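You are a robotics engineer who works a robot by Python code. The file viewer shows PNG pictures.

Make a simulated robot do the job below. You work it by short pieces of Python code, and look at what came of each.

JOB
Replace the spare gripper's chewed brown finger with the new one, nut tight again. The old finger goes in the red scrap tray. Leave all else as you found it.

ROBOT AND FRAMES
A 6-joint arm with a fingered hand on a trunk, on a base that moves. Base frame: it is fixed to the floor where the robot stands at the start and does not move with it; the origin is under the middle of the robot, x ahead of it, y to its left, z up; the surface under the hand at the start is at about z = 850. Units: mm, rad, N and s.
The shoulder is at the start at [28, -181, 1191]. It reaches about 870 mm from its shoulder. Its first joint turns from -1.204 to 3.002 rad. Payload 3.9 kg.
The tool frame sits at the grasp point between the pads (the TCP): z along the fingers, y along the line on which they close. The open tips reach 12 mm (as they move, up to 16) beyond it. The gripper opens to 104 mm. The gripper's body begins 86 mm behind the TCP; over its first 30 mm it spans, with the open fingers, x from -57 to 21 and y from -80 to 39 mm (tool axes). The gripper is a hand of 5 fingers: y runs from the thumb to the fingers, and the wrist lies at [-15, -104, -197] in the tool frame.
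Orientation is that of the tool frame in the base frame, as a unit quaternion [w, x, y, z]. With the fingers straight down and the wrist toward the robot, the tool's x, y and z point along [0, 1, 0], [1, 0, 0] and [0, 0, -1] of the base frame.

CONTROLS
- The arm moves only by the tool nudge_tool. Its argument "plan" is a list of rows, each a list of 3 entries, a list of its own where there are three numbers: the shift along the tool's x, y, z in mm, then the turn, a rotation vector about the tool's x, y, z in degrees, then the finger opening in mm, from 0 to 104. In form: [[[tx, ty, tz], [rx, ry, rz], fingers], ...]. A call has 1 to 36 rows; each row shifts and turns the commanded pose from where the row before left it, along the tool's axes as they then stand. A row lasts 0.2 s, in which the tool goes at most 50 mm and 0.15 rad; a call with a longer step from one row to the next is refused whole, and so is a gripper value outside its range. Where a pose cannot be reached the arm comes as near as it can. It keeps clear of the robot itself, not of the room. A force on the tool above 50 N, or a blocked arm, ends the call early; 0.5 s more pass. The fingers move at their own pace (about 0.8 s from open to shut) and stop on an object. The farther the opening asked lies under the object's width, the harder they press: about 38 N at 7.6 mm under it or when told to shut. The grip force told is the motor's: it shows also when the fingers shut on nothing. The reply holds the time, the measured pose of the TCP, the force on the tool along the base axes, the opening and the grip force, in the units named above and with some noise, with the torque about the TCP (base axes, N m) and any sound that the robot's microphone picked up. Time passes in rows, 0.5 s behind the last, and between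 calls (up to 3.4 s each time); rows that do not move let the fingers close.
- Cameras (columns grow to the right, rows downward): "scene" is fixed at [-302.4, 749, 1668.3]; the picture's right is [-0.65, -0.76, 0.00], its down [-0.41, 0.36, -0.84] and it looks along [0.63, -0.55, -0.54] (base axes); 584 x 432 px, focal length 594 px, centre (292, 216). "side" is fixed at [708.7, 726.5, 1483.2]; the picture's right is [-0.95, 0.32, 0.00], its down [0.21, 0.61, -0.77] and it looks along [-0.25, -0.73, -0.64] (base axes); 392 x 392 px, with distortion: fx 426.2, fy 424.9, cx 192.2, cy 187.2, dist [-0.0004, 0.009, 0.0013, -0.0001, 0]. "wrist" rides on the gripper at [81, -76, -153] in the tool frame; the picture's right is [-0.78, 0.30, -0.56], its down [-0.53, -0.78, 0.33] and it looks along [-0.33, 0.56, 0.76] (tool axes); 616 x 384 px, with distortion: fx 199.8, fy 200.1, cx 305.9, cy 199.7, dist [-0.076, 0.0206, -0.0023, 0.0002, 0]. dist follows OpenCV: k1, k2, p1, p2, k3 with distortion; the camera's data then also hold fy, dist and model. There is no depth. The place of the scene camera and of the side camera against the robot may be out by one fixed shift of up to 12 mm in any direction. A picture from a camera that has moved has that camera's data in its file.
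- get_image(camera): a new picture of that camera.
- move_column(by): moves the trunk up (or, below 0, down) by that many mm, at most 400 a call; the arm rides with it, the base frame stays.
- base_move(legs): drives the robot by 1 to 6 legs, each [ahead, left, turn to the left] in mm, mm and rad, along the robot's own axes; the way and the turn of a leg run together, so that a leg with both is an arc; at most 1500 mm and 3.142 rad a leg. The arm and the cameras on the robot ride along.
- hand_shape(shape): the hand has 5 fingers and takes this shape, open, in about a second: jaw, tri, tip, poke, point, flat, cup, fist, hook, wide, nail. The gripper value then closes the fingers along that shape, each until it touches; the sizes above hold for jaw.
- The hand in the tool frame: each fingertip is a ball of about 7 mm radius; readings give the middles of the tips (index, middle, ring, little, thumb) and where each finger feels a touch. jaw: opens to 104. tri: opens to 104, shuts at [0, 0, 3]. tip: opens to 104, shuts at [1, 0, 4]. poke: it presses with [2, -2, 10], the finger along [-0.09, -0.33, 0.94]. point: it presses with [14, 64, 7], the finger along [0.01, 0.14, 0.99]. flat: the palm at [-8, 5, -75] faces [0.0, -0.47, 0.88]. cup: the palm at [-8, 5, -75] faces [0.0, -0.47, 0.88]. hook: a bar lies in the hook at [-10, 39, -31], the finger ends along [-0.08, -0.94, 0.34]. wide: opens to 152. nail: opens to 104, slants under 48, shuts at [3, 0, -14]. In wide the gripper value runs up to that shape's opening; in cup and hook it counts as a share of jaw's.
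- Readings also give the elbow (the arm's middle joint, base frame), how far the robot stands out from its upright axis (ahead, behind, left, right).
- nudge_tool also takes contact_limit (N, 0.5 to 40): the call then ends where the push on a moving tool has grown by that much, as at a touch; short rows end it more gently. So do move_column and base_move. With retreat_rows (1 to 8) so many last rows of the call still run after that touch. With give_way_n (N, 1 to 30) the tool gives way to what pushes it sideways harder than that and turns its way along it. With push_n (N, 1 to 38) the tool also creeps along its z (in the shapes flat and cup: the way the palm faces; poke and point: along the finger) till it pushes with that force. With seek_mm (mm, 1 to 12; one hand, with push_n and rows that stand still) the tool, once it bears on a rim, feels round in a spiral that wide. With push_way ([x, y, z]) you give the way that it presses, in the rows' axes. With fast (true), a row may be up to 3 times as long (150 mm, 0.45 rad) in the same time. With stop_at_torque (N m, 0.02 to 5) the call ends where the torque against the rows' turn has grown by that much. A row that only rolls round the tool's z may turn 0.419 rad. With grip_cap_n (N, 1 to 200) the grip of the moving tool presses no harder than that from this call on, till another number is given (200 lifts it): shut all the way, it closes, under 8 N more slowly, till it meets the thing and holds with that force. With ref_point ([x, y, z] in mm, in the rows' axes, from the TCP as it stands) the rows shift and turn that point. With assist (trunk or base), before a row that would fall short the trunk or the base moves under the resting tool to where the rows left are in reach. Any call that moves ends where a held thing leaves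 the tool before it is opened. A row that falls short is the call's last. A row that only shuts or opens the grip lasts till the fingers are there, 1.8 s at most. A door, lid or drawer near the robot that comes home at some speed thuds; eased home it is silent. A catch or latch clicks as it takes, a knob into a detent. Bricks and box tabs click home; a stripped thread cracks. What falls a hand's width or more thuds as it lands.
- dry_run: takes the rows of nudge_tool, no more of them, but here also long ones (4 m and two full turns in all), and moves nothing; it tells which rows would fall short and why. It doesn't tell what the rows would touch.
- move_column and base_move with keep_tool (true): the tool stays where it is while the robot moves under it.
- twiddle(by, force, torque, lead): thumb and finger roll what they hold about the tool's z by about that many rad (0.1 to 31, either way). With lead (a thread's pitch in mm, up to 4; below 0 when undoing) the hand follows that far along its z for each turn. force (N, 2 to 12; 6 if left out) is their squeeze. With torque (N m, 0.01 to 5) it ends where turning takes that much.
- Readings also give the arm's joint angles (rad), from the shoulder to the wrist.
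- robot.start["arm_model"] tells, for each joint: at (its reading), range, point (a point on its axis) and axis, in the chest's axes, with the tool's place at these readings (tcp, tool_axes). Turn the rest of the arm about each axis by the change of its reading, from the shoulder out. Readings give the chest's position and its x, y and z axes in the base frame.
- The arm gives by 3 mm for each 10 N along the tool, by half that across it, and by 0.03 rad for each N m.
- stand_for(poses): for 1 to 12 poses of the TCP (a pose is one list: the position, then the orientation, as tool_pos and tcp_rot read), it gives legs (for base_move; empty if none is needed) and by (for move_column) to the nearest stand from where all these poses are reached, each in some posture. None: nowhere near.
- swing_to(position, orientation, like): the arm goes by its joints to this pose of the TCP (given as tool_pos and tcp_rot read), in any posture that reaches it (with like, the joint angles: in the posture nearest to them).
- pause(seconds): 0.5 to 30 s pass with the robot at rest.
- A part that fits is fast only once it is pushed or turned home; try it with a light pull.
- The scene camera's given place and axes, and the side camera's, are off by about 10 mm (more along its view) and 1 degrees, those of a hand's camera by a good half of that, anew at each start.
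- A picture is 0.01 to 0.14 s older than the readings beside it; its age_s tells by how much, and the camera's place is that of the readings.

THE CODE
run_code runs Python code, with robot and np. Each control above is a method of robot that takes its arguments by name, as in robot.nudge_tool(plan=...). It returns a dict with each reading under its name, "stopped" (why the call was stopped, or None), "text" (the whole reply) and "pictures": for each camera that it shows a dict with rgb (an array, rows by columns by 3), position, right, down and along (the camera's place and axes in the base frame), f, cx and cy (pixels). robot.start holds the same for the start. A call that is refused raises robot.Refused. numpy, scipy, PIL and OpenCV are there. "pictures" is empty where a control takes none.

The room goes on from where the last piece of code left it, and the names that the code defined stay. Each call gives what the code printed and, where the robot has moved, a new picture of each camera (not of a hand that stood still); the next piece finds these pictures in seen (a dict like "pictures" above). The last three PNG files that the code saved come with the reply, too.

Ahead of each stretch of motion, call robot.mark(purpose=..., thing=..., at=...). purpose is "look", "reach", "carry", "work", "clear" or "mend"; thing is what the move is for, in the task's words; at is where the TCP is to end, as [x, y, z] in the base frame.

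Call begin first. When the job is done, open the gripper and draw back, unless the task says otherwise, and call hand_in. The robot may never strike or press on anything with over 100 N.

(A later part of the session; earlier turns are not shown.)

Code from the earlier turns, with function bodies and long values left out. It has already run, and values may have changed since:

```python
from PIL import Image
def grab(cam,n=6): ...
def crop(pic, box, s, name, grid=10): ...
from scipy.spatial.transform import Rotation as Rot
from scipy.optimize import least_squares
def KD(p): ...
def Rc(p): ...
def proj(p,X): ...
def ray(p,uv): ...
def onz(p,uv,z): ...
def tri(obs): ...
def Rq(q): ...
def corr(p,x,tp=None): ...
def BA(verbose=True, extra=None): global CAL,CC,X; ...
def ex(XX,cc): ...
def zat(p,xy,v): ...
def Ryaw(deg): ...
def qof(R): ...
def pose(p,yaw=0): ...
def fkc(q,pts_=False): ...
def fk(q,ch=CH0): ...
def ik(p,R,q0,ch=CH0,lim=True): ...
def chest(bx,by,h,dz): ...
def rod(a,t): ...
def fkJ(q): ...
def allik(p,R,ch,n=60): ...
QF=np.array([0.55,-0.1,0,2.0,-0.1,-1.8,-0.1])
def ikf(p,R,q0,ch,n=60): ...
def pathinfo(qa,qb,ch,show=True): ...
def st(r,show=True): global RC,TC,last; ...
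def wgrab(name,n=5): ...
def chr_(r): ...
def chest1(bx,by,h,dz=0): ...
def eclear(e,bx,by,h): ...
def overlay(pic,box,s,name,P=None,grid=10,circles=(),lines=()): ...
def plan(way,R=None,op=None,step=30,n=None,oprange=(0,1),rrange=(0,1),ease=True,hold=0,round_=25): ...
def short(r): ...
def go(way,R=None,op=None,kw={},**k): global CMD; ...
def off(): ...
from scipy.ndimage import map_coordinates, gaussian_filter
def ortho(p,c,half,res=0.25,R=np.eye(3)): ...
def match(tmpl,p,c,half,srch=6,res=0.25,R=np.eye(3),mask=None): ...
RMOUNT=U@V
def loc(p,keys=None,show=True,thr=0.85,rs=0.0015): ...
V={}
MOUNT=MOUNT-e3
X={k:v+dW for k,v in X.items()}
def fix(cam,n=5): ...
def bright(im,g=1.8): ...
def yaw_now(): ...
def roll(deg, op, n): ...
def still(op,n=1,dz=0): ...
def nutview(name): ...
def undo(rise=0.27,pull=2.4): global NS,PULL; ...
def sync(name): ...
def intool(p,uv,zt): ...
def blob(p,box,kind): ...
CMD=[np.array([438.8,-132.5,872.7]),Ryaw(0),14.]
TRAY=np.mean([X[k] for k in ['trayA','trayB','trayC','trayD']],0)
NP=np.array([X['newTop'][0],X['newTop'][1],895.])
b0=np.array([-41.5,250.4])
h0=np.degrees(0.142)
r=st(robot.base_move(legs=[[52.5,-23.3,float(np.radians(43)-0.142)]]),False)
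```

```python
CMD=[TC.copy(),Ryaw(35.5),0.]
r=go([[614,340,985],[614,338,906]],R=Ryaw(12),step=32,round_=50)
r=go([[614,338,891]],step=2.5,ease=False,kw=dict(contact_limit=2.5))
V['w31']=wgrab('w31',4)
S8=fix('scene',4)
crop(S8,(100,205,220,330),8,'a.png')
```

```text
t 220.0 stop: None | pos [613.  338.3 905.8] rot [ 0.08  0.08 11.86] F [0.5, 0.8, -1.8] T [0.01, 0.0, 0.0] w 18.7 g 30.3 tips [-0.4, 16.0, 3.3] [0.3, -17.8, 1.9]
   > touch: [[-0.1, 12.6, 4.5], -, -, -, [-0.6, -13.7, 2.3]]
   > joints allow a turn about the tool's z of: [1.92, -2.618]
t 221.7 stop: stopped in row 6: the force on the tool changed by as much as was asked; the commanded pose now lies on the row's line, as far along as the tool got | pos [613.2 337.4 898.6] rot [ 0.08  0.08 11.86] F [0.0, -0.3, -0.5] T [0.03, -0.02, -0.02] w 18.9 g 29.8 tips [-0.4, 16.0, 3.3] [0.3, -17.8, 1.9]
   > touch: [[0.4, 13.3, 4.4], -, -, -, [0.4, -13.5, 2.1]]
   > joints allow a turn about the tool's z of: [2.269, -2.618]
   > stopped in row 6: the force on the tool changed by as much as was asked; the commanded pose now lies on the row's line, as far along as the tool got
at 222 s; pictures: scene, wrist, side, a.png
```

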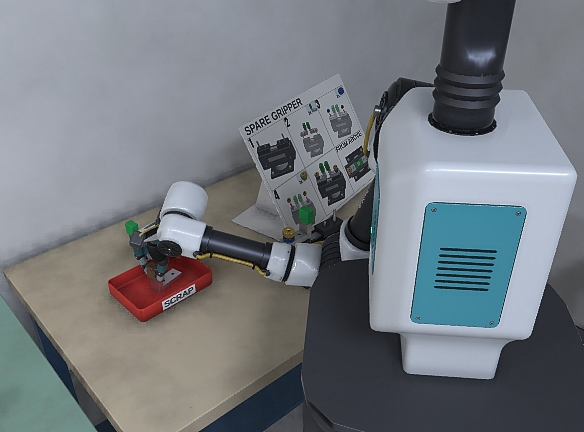

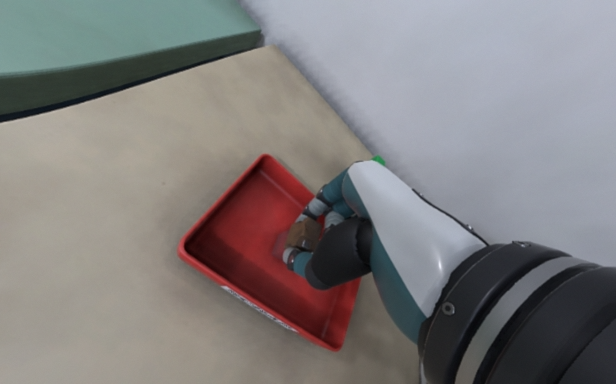

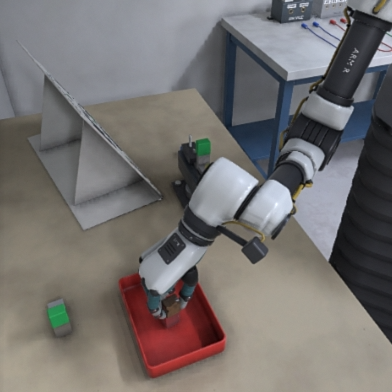

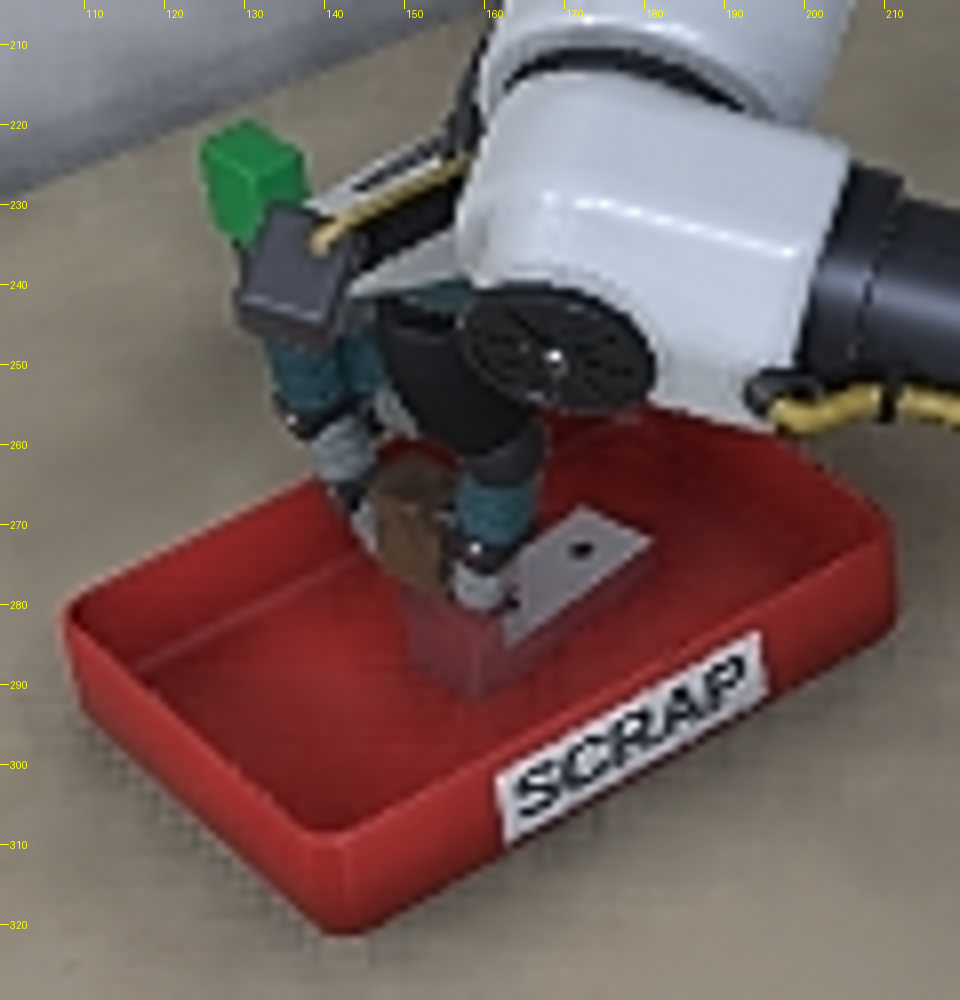

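```python
def camat(t,R):
    q=dict(V['w26']); q['position']=np.array(t,float)+R@MOUNT; q['right'],q['down'],q['along']=(R@RMOUNT).T; q['tcp']=np.array(t,float); q['R']=R; return q
def finger_lines(c,R):
    # c: middle of the pad's top; R: finger axes (x across, y from stud hole to pad, z up)
    def box(x,y0,y1,z0,z1):
        P=lambda a,b,cc:c+R@np.array([a,b,cc]); L=[[P(-x,y0,z),P(x,y0,z),P(x,y1,z),P(-x,y1,z),P(-x,y0,z)] for z in (z0,z1)]
        return L+[[P(a,b,z0),P(a,b,z1)] for a in(-x,x) for b in (y0,y1)]
    return box(13,-8,8,-30,0)+box(12,-62,5,-64.5,-54.5)
Rn=Rot.from_euler('z',7,degrees=True).as_matrix()
im=Image.new('RGB',(1500,1000))
for i,t in enumerate([(785,294,935),(785,294,970),(760,290,950),(770,270,945),(780,262,935),(750,275,950)]):
    im.paste(overlay(camat(t,Ryaw(7)),(230,190,330,290),5,None,[X['hole1'],X['hole2']],lines=finger_lines(X['newTop'],Rn)),(500*(i%3),500*(i//3)))
im.save('a.png')
```

```text
at 222 s; pictures: a.png
```

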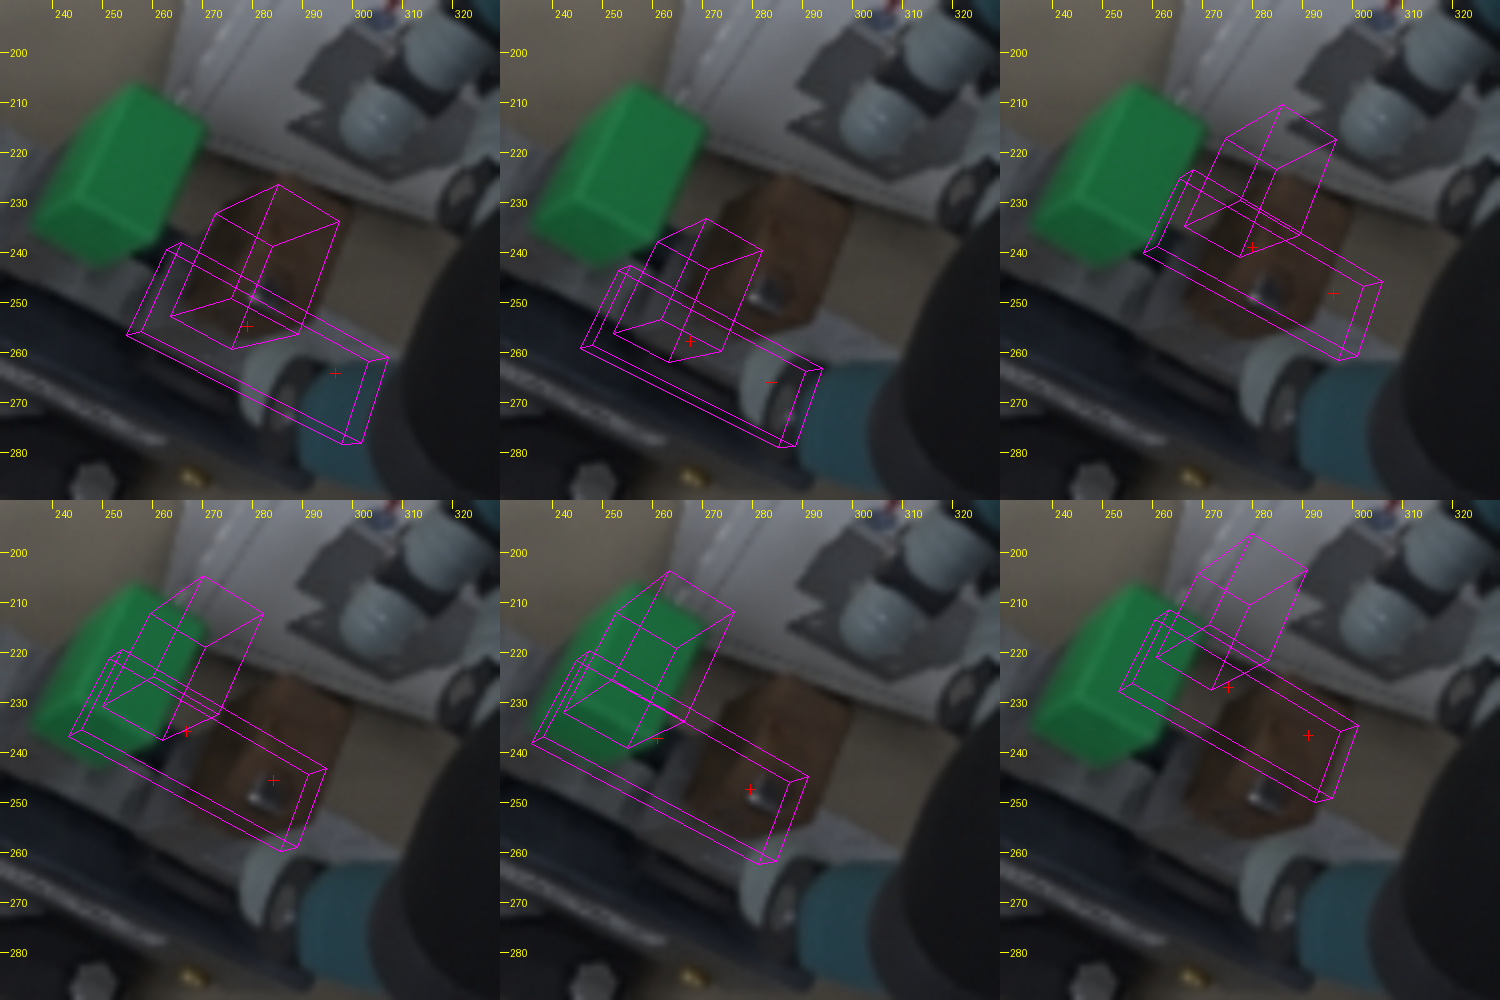

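```python
CMD=[np.array([614,338,898.0]),Ryaw(12),0.]
robot.mark(purpose='clear',thing='chewed brown finger',at=[614,338,940])
r=go([CMD[0]],op=42,oprange=None,n=1)
robot.mark(purpose='reach',thing='new finger',at=[785,294,895])
r=go([[614,338,950],[758,286,942]],R=Ryaw(7),step=30,round_=22,rrange=(0.25,1))
V['w32']=wgrab('w32',8); w=V['w32']
bright(overlay(w,(240,190,320,275),12,None,[X['hole1'],X['hole2']],lines=finger_lines(X['newTop'],Rn)),1.4).save('a.png')
bright(crop(w,(240,190,320,275),12,None,5),1.4).save('b.png')
```

```text
t 223.2 stop: None | pos [613.1 337.6 899. ] rot [ 0.08  0.08 11.86] F [-0.3, -0.3, 0.7] T [-0.01, -0.02, -0.01] w 42.3 g 0.0 tips [0.5, 27.6, 4.2] [-0.8, -30.5, 3.1]
   > mean force: [-0.26, -0.33, -0.29]
   > joints allow a turn about the tool's z of: [2.269, -2.618]
t 225.7 stop: None | pos [757.9 285.9 942.7] rot [-0.16  0.    7.06] F [0.3, -0.1, 0.1] T [-0.01, 0.02, 0.02] w 42.3 g 0.0 tips [0.5, 27.6, 4.2] [-0.8, -30.5, 3.1]
   > joints allow a turn about the tool's z of: [1.222, -1.222]
at 226 s; pictures: scene, wrist, side, a.png, b.png
```

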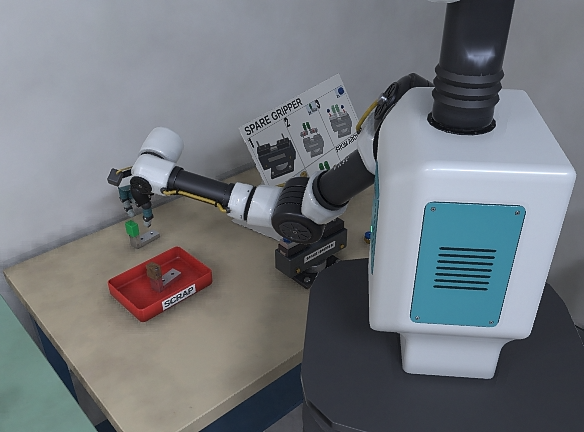

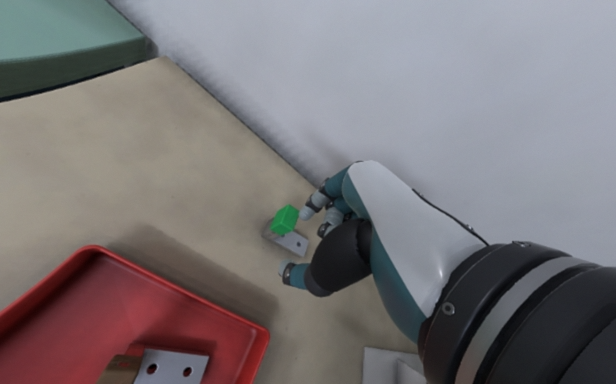

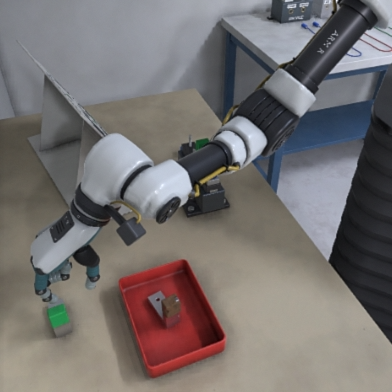

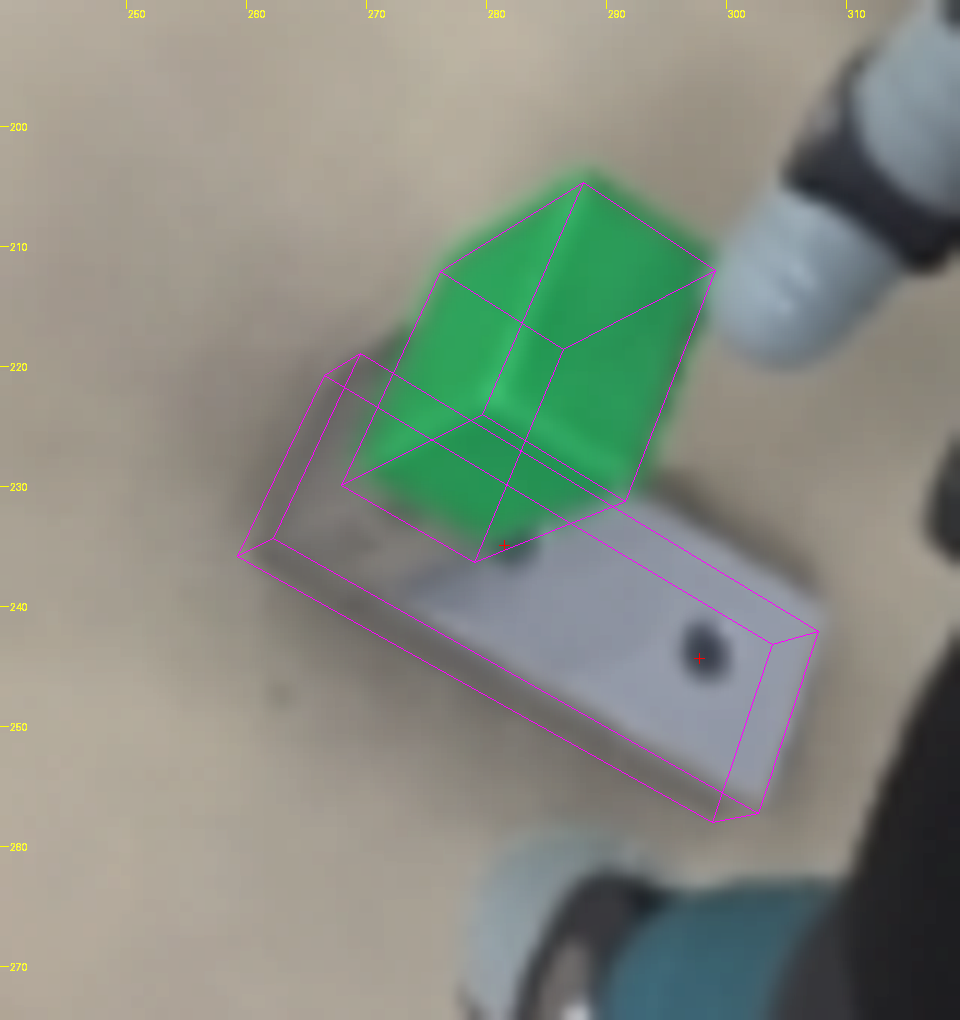

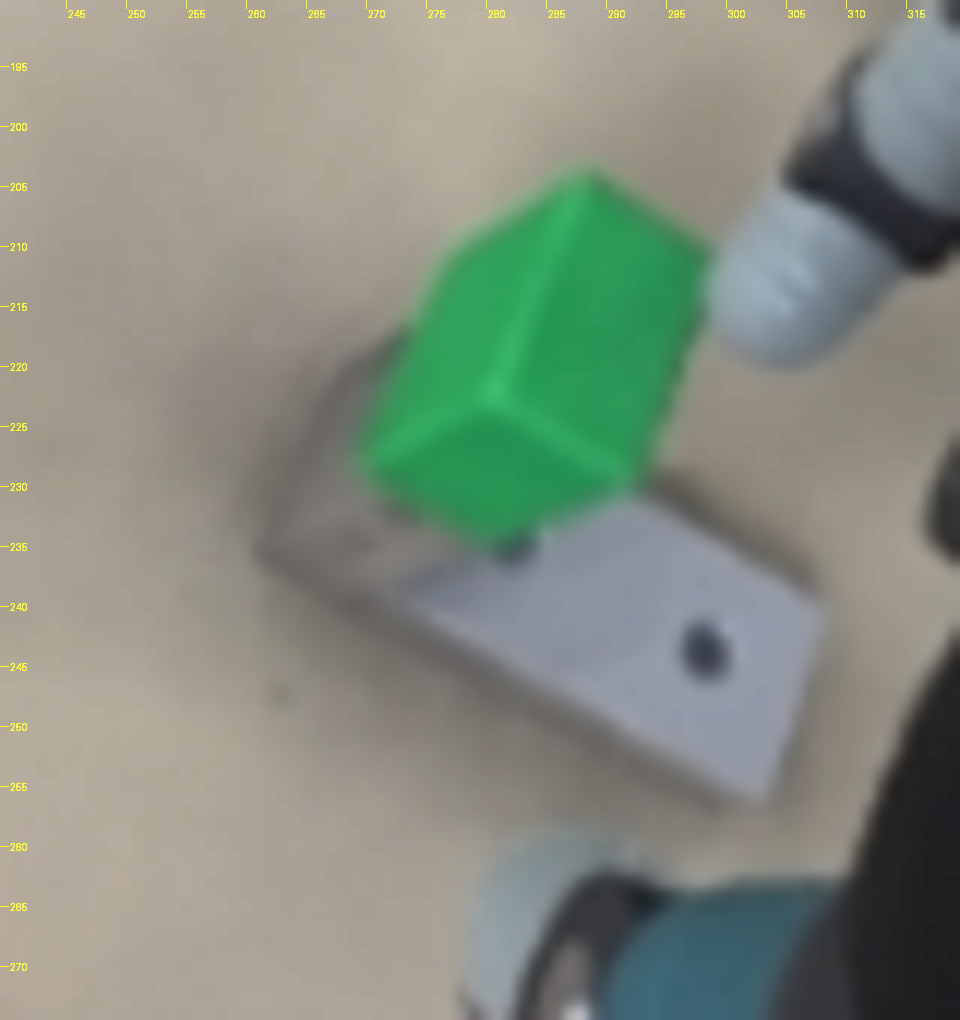

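```python
def chan(p,kind):
    im=p['rgb'].astype(np.float32)
    if kind=='g': return ((im[...,1]-(im[...,0]+im[...,2])/2)/1.0)[...,None]
    return im
def edge_obs(p,P,T,kind,srch=2.0,minq=2.0):
    """P: points on an edge, T: tangents. Returns found image points, normals and strengths."""
    u=proj(p,P); t=proj(p,P+0.5*T)-u; t/=np.linalg.norm(t,axis=1)[:,None]; n=np.c_[-t[:,1],t[:,0]]
    s=np.arange(-srch-0.6,srch+0.61,0.1); I=chan(p,kind)
    pr=0
    for a in (-0.7,0,0.7):
        q=u[:,None,:]+s[None,:,None]*n[:,None,:]+a*t[:,None,:]
        pr=pr+np.stack([map_coordinates(I[...,k],[q[...,1],q[...,0]],order=3,mode='nearest') for k in range(I.shape[2])],-1)/3
    g=np.linalg.norm(pr[:,12:]-pr[:,:-12],axis=2)/1.2; ss=s[6:-6]
    j=g.argmax(1); ok=(j>0)&(j<len(ss)-1)&(g.max(1)>minq)
    return u+ss[j][:,None]*n,n,g.max(1),ok
def seg(a,b,n=8,m=0.15):
    a=np.array(a,float);b=np.array(b,float);t=np.linspace(m,1-m,n)[:,None]; return a+(b-a)*t,np.tile((b-a)/np.linalg.norm(b-a),(n,1))
def circ(c,r,n=14,a0=0,a1=360):
    t=np.radians(np.linspace(a0,a1,n,endpoint=(a1-a0<360))); return np.array(c)+r*np.c_[np.cos(t),np.sin(t),0*t],np.c_[-np.sin(t),np.cos(t),0*t]
def fit_edges(model,x0,prior,iters=4,srch=(2.5,1.8,1.3,1.2),show=True):
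    """model(x) -> list of (camera, P, T, kind, name); prior(x) -> residuals"""
    x=np.array(x0,float)
    for it in range(iters):
        E=model(x); O=[edge_obs(p,P,T,k,srch[min(it,len(srch)-1)]) for p,P,T,k,_ in E]
        def f(x):
            return np.concatenate([(((proj(p,P)-o[0])*o[1]).sum(1)*o[3])/0.25 for (p,P,T,k,_),o in zip(model(x),O)]+[prior(x)])
        s=least_squares(f,x,loss='soft_l1',diff_step=None); x=s.x
    if show:
        print({nm:round(float((((proj(p,P)-o[0])*o[1]).sum(1))[o[3]].mean()),2) if o[3].any() else None for (p,P,T,k,nm),o in zip(model(x),O)})
    cov=np.linalg.pinv(s.jac.T@s.jac)
    return x,np.sqrt(np.diag(cov)),O
DIM=dict(a=13.,b0=-8.,b1=8.,hp=30.,w=12.,ye=-62.,yb=5.,H=64.5,t=10.,y2=-47.7,r=3.5)
def fedges(d,names):
    a,b0,b1,hp,w,ye,yb,H,t=[d[k] for k in ['a','b0','b1','hp','w','ye','yb','H','t']]; zf=-H+t
    E={'p_topfar':(seg((a,b0,0),(a,b1,0),5,.2),'g'),'p_topright':(seg((-a,b0,0),(a,b0,0),8),'g'),
       'p_vfar':(seg((a,b1,0),(a,b1,-hp),6),'g'),'p_botleft':(seg((-a,b1,-hp),(a,b1,-hp),8),'g'),
       'p_botnear':(seg((-a,b0,-hp),(-a,b1,-hp),5,.2),'g'),'p_vnear':(seg((-a,b0,0),(-a,b0,-hp),6),'g'),
       'f_front':(seg((-w,-12,zf),(-w,ye,zf),14,.06),'c'),'f_back':(seg((w,-36,zf),(w,ye,zf),8,.1),'c'),'f_end':(seg((-w,ye,zf),(w,ye,zf),7),'c'),
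       'hole2':(circ((0,d['y2'],zf),d['r'],12),'c'),
       'u_bot':(seg((-w,yb,-H),(w,yb,-H),8),'c'),'u_vfar':(seg((w,yb,-46),(w,yb,-H),4),'c'),'f_botfront':(seg((-w,yb,-H),(-w,-12,-H),5),'c')}
    return [(n,)+E[n] for n in names]
PADE=['p_topfar','p_topright','p_vfar','p_botleft','p_botnear','p_vnear']
def Rz(d): return Rot.from_euler('z',d,degrees=True).as_matrix()
keys=['a','b1','hp','y2','ye','w','r','yb']
def model(x):
    d=dict(DIM); d.update(dict(zip(keys,x[4:]))); d['b0']=-d['b1']; R=Rz(x[3])
    return [(V['w32'],x[:3]+P@R.T,T@R.T,k,n) for n,(P,T),k in fedges(d,PADE+['f_front','f_back','f_end','hole2','u_bot','u_vfar'])]
x0=np.r_[X['newTop']+[1,-0.7,0],7,[DIM[k] for k in keys]]
x,sd,O=fit_edges(model,x0,lambda x:np.r_[(x[2]-912.8)/0.5,(x[4:]-x0[4:])/1.5])
print(x,sd)
def show_fit(model,x,box,s,name,g=1.4):
    E=model(x); im=bright(overlay(E[0][0],box,s,None,lines=[P for _,P,_,_,_ in E]),g)
    if name: im.save(name)
    return im
show_fit(model,x,(250,195,320,265),14,'a.png'); XN=x.copy()
```

```text
{'p_topfar': -0.06, 'p_topright': 0.03, 'p_vfar': 0.03, 'p_botleft': 0.03, 'p_botnear': -0.05, 'p_vnear': 0.01, 'f_front': -0.03, 'f_back': 0.02, 'f_end': -0.0, 'hole2': 0.0, 'u_bot': 0.24, 'u_vfar': 0.42}
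[786.36 294.25 912.96   7.57  12.71   8.21  29.11 -48.42 -62.42  13.16   3.03   4.07] [0.33 0.18 0.52 0.18 0.11 0.08 0.42 0.2  0.21 0.1  0.12 0.21]
at 226 s; pictures: a.png
```

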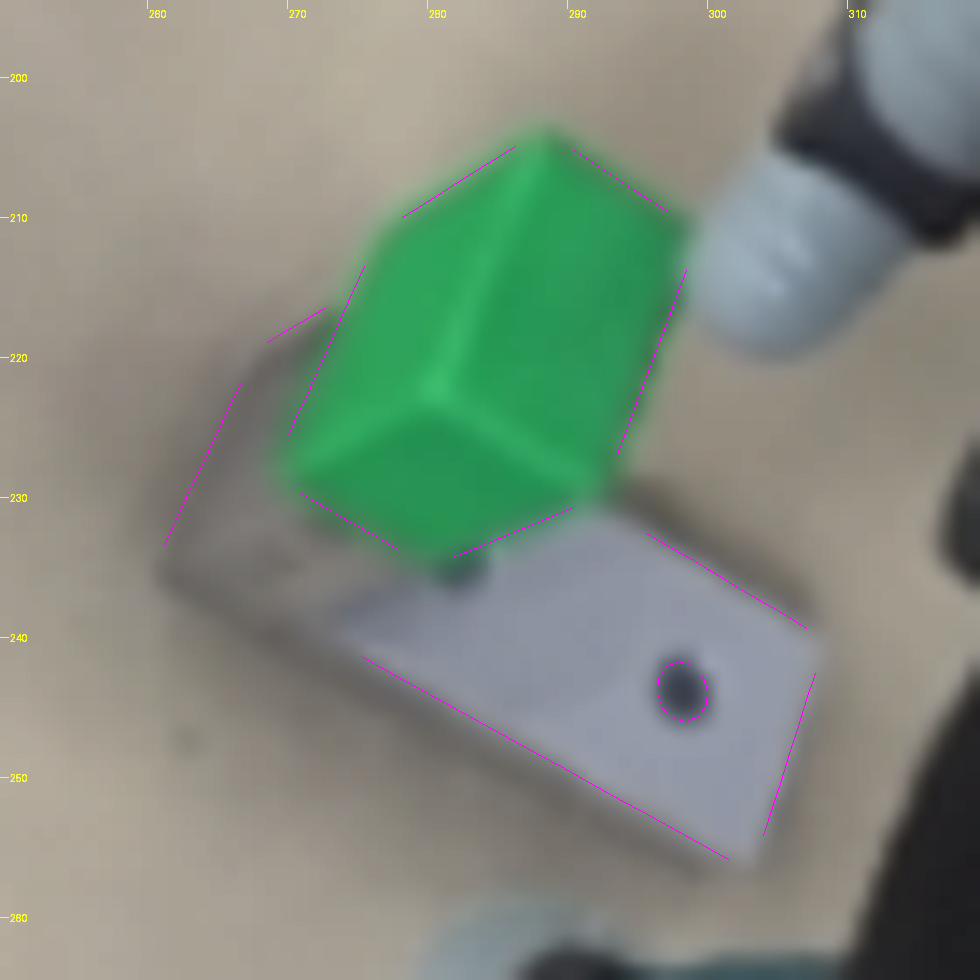

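```python
DIM.update(dict(zip(keys,XN[4:]))); DIM['b0']=-DIM['b1']; DIM['w']=13.0; DIM['yb']=4.5
def tcp_of(p):
    R=Rc(p)@RMOUNT.T; p['R']=R; p['tcp']=p['position']-R@MOUNT; return p
tcp_of(V['w32']); print(V['w32']['tcp'],np.degrees(Rot.from_matrix(V['w32']['R']@Ryaw(0).T).as_rotvec()))
yawerr=np.degrees(Rot.from_matrix(V['w32']['R']@Ryaw(7).T).as_rotvec())[2]
CMD[0]=V['w32']['tcp'].copy()
r=go([[XN[0],XN[1],935],[XN[0],XN[1],894.5]],R=Ryaw(XN[3]-yawerr),step=16,round_=14,rrange=(0,0.5))
V['w33']=tcp_of(wgrab('w33',8))
def toolcam(p):
    q=dict(p); q['position']=MOUNT.copy(); q['right'],q['down'],q['along']=RMOUNT.T; return q
F2T=np.array([[0,1,0],[1,0,0],[0,0,-1.]])   # finger axes in the tool frame when square
def inhand(p,names,x0=None,rs=(3,3,3),show=True,ps=3):
    q=toolcam(p)
    def model(x):
        R=F2T@Rot.from_rotvec(np.radians(x[3:6])).as_matrix()
        return [(q,x[:3]+P@R.T,T@R.T,k,n) for n,(P,T),k in fedges(DIM,names)]
    x0=np.array([0,0,-18.5,0,0,0.]) if x0 is None else np.array(x0,float)
    x,sd,O=fit_edges(model,x0,lambda x:np.r_[(x[:3]-x0[:3])/ps,(x[3:]-x0[3:])/np.array(rs)],show=show)
    R=F2T@Rot.from_rotvec(np.radians(x[3:6])).as_matrix()
    print('pad top in tool',x[:3],'rot (finger axes)',x[3:],'sd',sd,'stud hole (bottom)',x[:3]+R@[0,DIM['y2'],-DIM['H']])
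    return x,model
xa,mdl=inhand(V['w33'],PADE,rs=(0.15,0.15,0.3))
show_fit(mdl,xa,(260,200,335,275),13,'a.png')
```

```text
[756.91 286.7  942.64] [-0.17 -0.09  7.08]
t 228.4 stop: None | pos [786.5 292.  894. ] rot [-0.08  0.08  7.38] F [-0.7, -0.4, -0.1] T [0.04, 0.02, 0.01] w 42.3 g 0.2 tips [0.5, 27.6, 4.2] [-0.8, -30.5, 3.1]
   > joints allow a turn about the tool's z of: [0.698, -0.873]
{'p_topfar': 0.06, 'p_topright': -0.04, 'p_vfar': -0.08, 'p_botleft': -0.04, 'p_botnear': 0.02, 'p_vnear': 0.0}
pad top in tool [  0.11   1.96 -19.53] rot (finger axes) [-0.03  0.03  0.11] sd [0.23 0.24 0.45 0.15 0.15 0.3 ] stud hole (bottom) [-48.35   2.02  44.94]
at 228 s; pictures: scene, wrist, side, a.png
```

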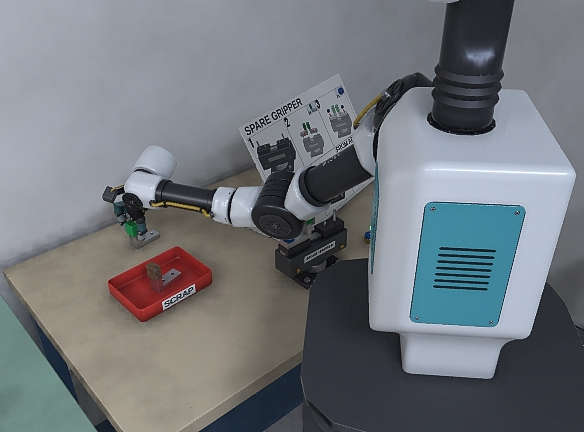

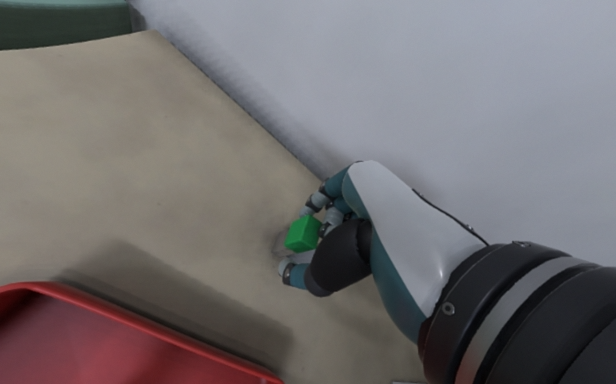

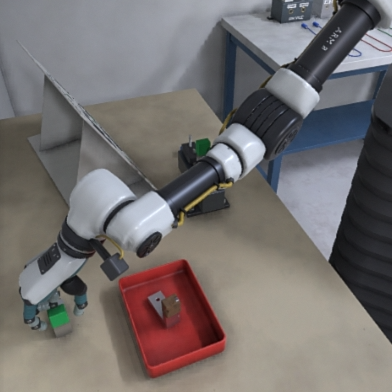

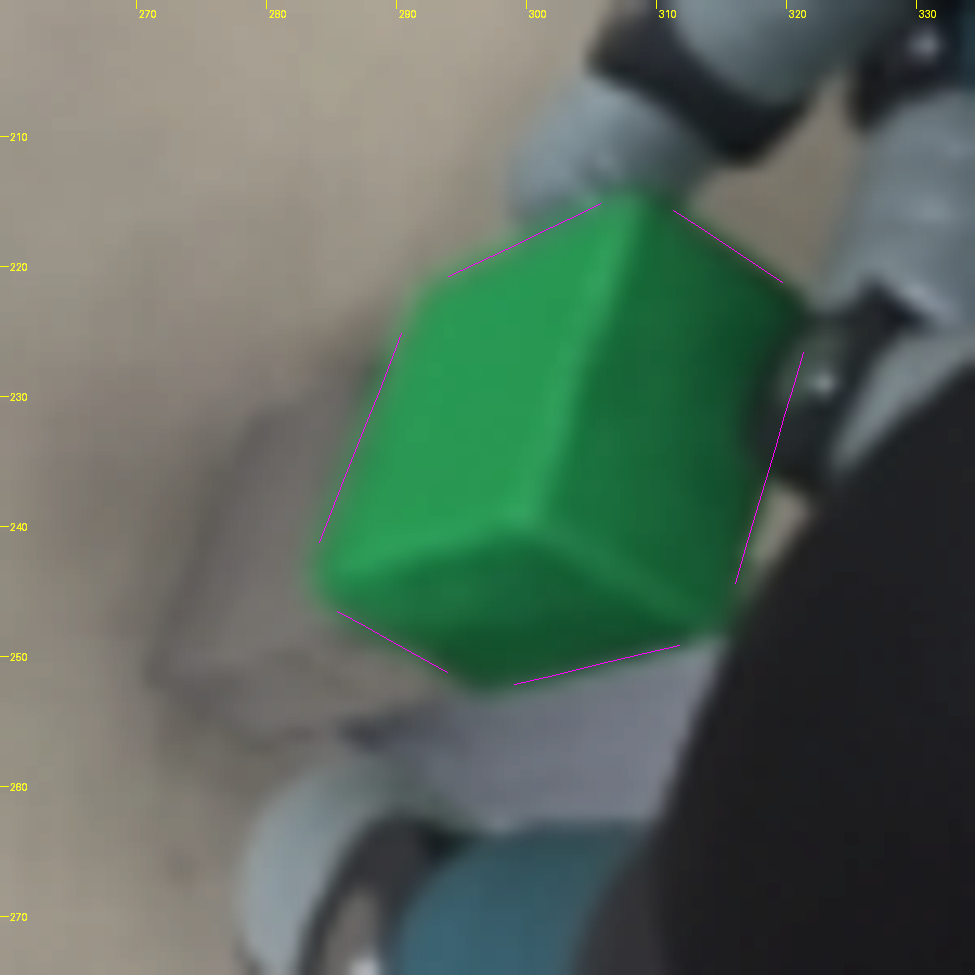

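```python
r=go([CMD[0]+CMD[1]@np.array([0,2.3,-0.5])],op=34,n=2,ease=False)
V['w34']=tcp_of(wgrab('w34',6))
xb,mdl=inhand(V['w34'],PADE,x0=[0,0,-19,0,0,0],rs=(0.15,0.15,0.3))
a=show_fit(mdl,xb,(260,200,335,275),10,None)
r=go([CMD[0]],op=0,oprange=None,n=1,hold=2,kw=dict(grip_cap_n=32))
V['w35']=tcp_of(wgrab('w35',8))
im=Image.new('RGB',(1500,750)); im.paste(a,(0,0)); im.paste(show_fit(lambda x:[(toolcam(V['w35']),)+e[1:] for e in mdl(x)],xb,(260,200,335,275),10,None),(750,0)); im.save('a.png')
```

```text
t 229.3 stop: None | pos [788.6 293.8 894.9] rot [0.   0.   7.38] F [-1.2, -1.1, -0.5] T [0.01, -0.02, 0.01] w 29.8 g 0.2 tips [-0.6, 24.4, 4.8] [0.8, -25.6, 3.0]
   > joints allow a turn about the tool's z of: [0.698, -0.873]
{'p_topfar': 0.07, 'p_topright': 0.01, 'p_vfar': -0.02, 'p_botleft': 0.02, 'p_botnear': -0.14, 'p_vnear': 0.08}
pad top in tool [ -0.2    0.67 -17.91] rot (finger axes) [ 0.01 -0.02  0.07] sd [0.25 0.25 0.49 0.14 0.15 0.29] stud hole (bottom) [-48.61   0.76  46.6 ]
t 231.0 stop: None | pos [788.4 293.9 894.4] rot [0.   0.   7.38] F [-0.1, 0.0, -0.9] T [-0.02, 0.0, -0.01] w 18.8 g 32.6 tips [0.8, 18.5, 4.0] [-0.1, -17.4, 1.7]
   > mean force: [-0.11, 0.04, 0.38]
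   > touch: [[0.6, 14.0, 4.6], -, -, -, [-0.3, -12.5, 4.0]]
   > joints allow a turn about the tool's z of: [0.698, -0.873]
at 231 s; pictures: scene, wrist, side, a.png
```

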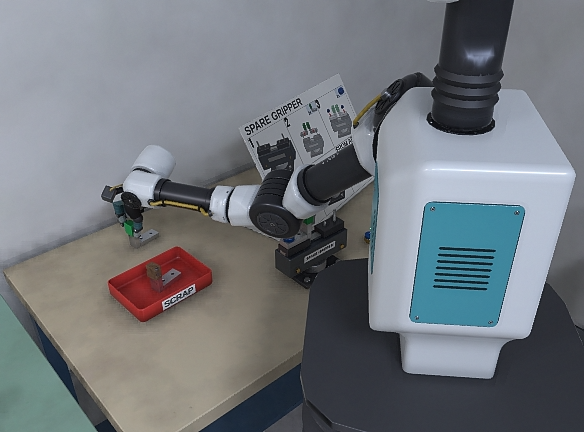

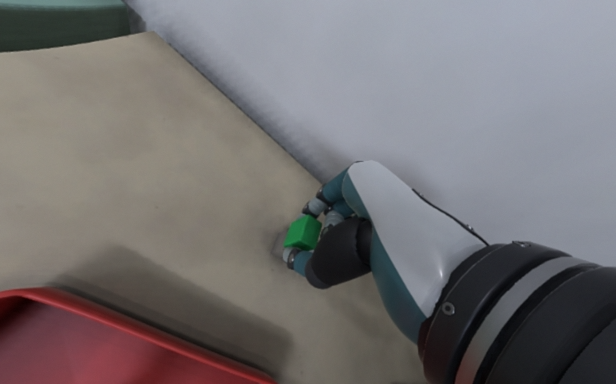

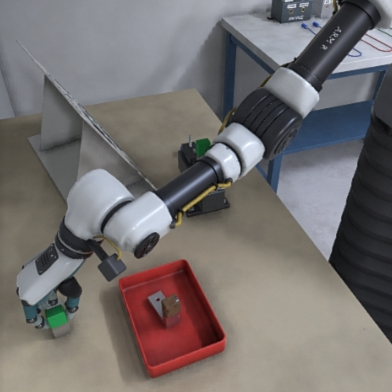

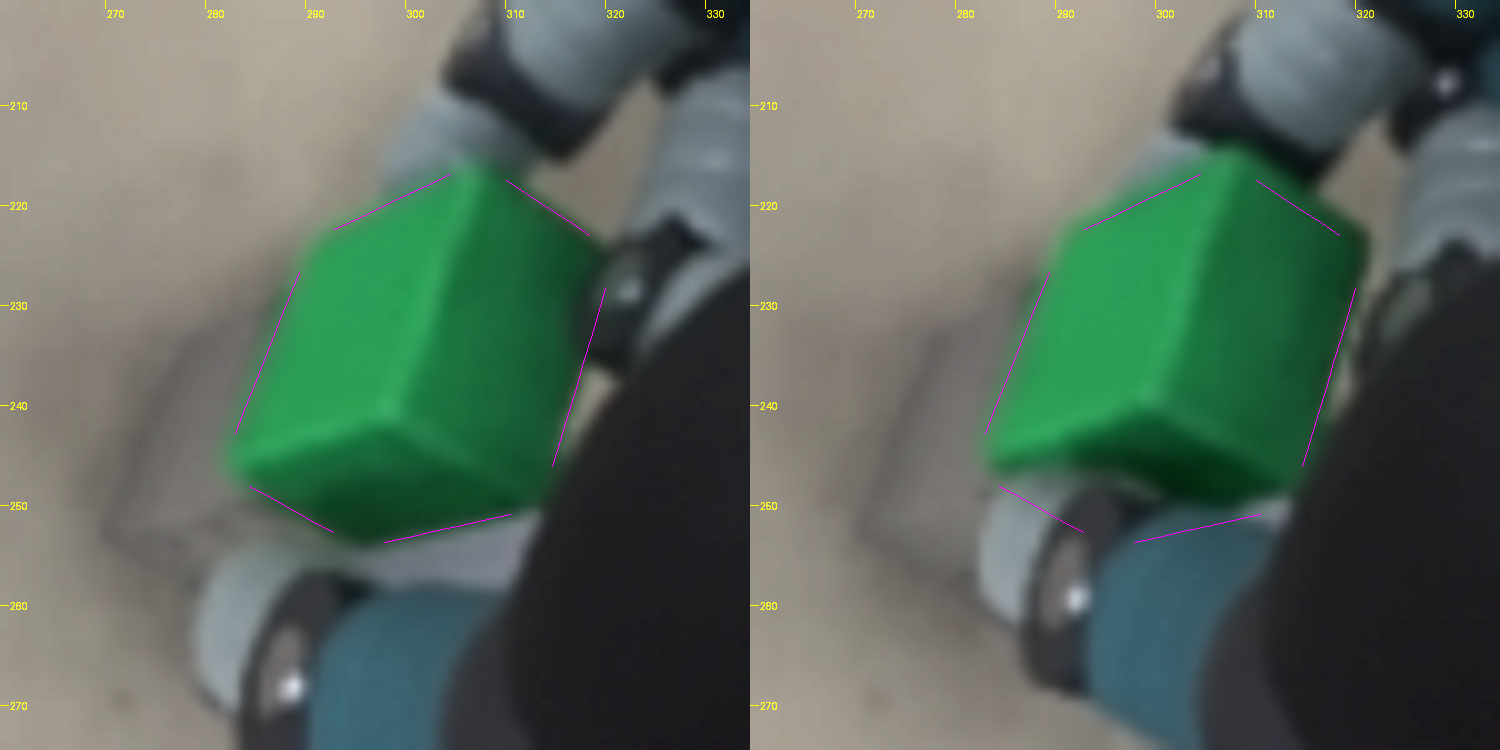

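```python
robot.mark(purpose='carry',thing='new finger',at=[457.5,18.5,992])
b2=np.array(last['robot x, y, heading']); print(b2)
# the pose that the turn back of the base brings to just in front of and above the seat
b1=np.array([-41.5,250.4,0.142]); dh=np.degrees(b2[2]-b1[2])
want=np.array([445,25,1068.]); pre=Rz(dh)@(want-np.r_[b1[:2],0])+np.r_[b2[:2],0]; print(pre,dh)
o=ikf(pre,Ryaw(dh),np.array(last['joint angles']),chr_(last)); print(o)
r=go([CMD[0]+[0,0,70],[680,320,1050],pre],R=Ryaw(dh),step=30,round_=50,rrange=(0.2,1))
V['w36']=tcp_of(wgrab('w36',10)); D9=fix('side',8); S9=fix('scene',8)
bright(crop(V['w36'],(260,200,335,275),13,None,5),1.4).save('a.png')
u=proj(D9,TC)[0].astype(int); bright(crop(D9,(u[0]-40,u[1]-30,u[0]+30,u[1]+50),12,None),1.2).save('b.png')
```

```text
[ 13.1  255.8    0.76]
[ 540.02  355.03 1068.  ] 35.52338329811104
(array([ 0.29,  0.25,  0.  ,  2.2 ,  0.15, -1.84,  0.24]), 0.16, array([ 294.,  153., 1038.]), 0.269, np.float64(-1.0))
t 235.8 stop: None | pos [ 539.5  354.2 1069.2] rot [ 0.    0.16 35.64] F [0.4, -0.3, -0.8] T [0.01, 0.02, 0.03] w 19.1 g 32.0 tips [0.1, 17.7, 4.2] [2.8, -17.3, 1.5]
   > touch: [[0.7, 13.9, 4.3], -, -, -, [2.7, -11.8, 2.1]]
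   > joints allow a turn about the tool's z of: [1.222, -1.571]
at 236 s; pictures: scene, wrist, side, a.png, b.png
```

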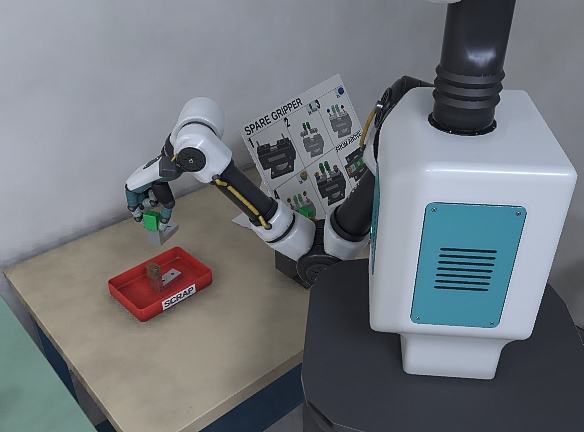

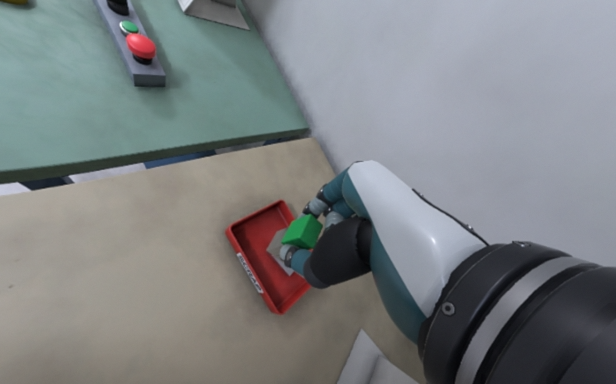

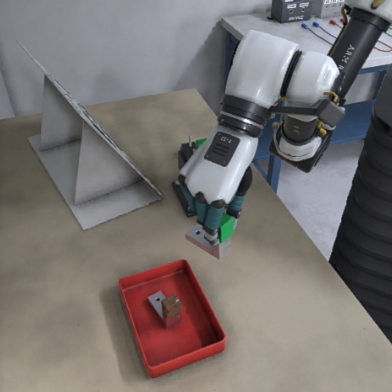

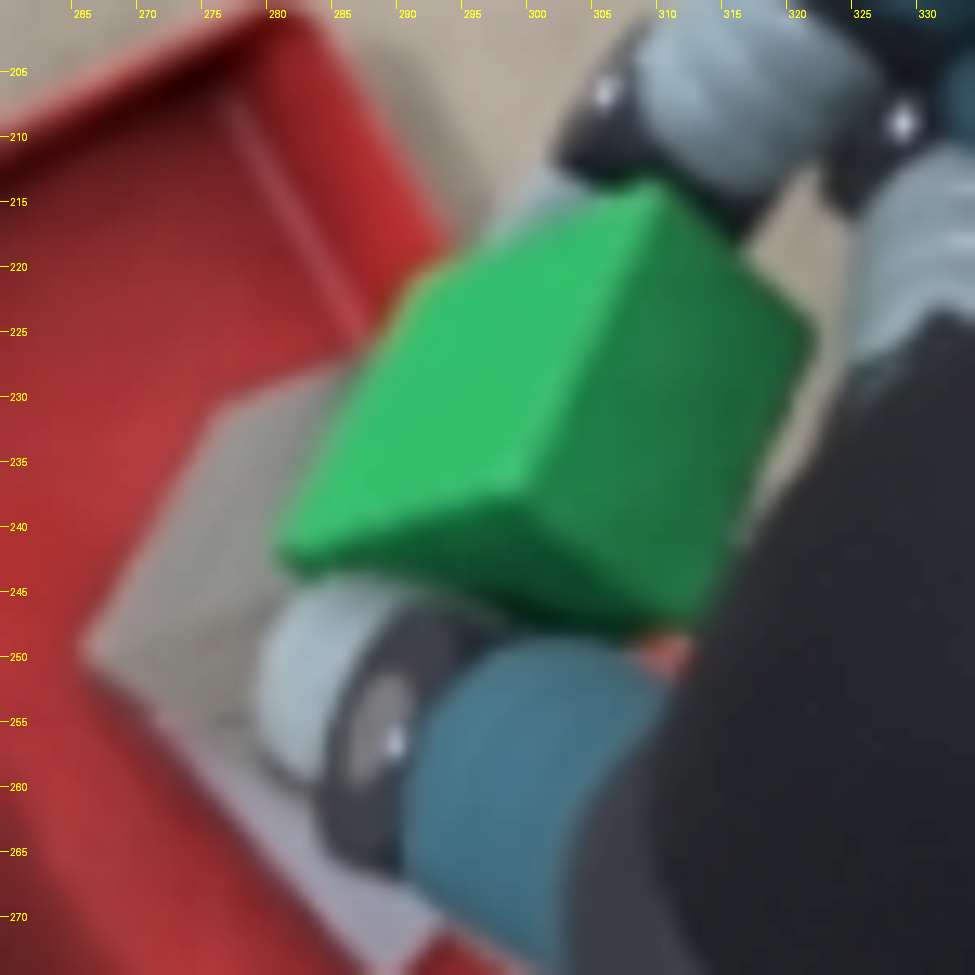

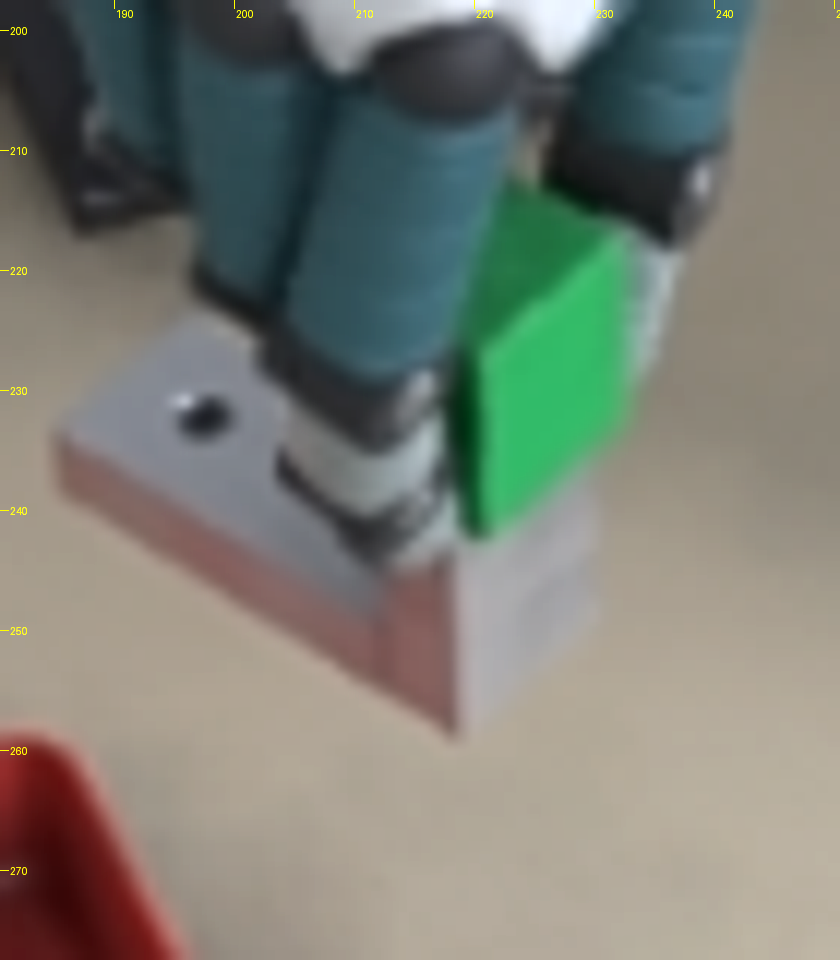

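```python
def fedges2(d,names):
    a,b0,b1,hp,w,ye,yb,H,t=[d[k] for k in ['a','b0','b1','hp','w','ye','yb','H','t']]; zf=-H+t
    E={'p_topleft':(seg((-a,b1,0),(a,b1,0),8),'c'),'p_topnear':(seg((-a,b0,0),(-a,b1,0),5,.2),'c'),'p_vleft':(seg((-a,b1,0),(-a,b1,-hp),7),'c'),
       'f_botlong':(seg((-w,yb,-H),(-w,-30,-H),10,.08),'c'),'f_botshort':(seg((-w,yb,-H),(-w,-9,-H),5,.15),'c'),'u_vfar2':(seg((w,yb,-44),(w,yb,-H),5),'c')}
    return [(n,)+E[n] for n in names]
_f0=fedges if '_f0' not in globals() else _f0
def fedges(d,names):
    out=[]
    for n in names:
        try: out+=_f0(d,[n])
        except KeyError: out+=fedges2(d,[n])
    return out
HE=['p_topfar','p_topright','p_vfar','p_botleft','p_topleft','p_vleft','u_bot','u_vfar2','f_botlong']
xc,mdl=inhand(V['w36'],HE,x0=[0.7,1.5,-18,0,2,-10],rs=(4,4,6))
a=show_fit(mdl,xc,(260,200,335,275),10,None)
r=go([CMD[0]],op=0,n=1,hold=3,kw=dict(grip_cap_n=20))
V['w37']=tcp_of(wgrab('w37',10))
im=Image.new('RGB',(1500,750)); im.paste(a,(0,0)); im.paste(show_fit(lambda x:[(toolcam(V['w37']),)+e[1:] for e in mdl(x)],xc,(260,200,335,275),10,None),(750,0)); im.save('a.png')
```

```text
{'p_topfar': 0.05, 'p_topright': 0.2, 'p_vfar': -0.35, 'p_botleft': 0.38, 'p_topleft': -0.58, 'p_vleft': 0.1, 'u_bot': -0.26, 'u_vfar2': 0.03, 'f_botlong': 0.14}
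pad top in tool [ -0.93   3.73 -17.62] rot (finger axes) [ 4.2   3.45 -5.79] sd [0.61 0.7  0.99 0.34 0.46 0.37] stud hole (bottom) [-44.06  -4.89  49.98]
t 236.8 stop: None | pos [ 539.6  354.5 1068.1] rot [ 0.    0.16 35.64] F [0.1, -0.1, -1.5] T [0.03, 0.02, 0.0] w 19.0 g 20.7 tips [0.3, 17.6, 4.3] [1.3, -18.4, 2.7]
   > mean force: [0.05, -0.05, -1.08]
   > touch: [[0.3, 13.6, 3.7], -, -, -, [0.7, -13.3, 2.7]]
   > joints allow a turn about the tool's z of: [1.222, -1.571]
at 237 s; pictures: scene, wrist, side, a.png
```

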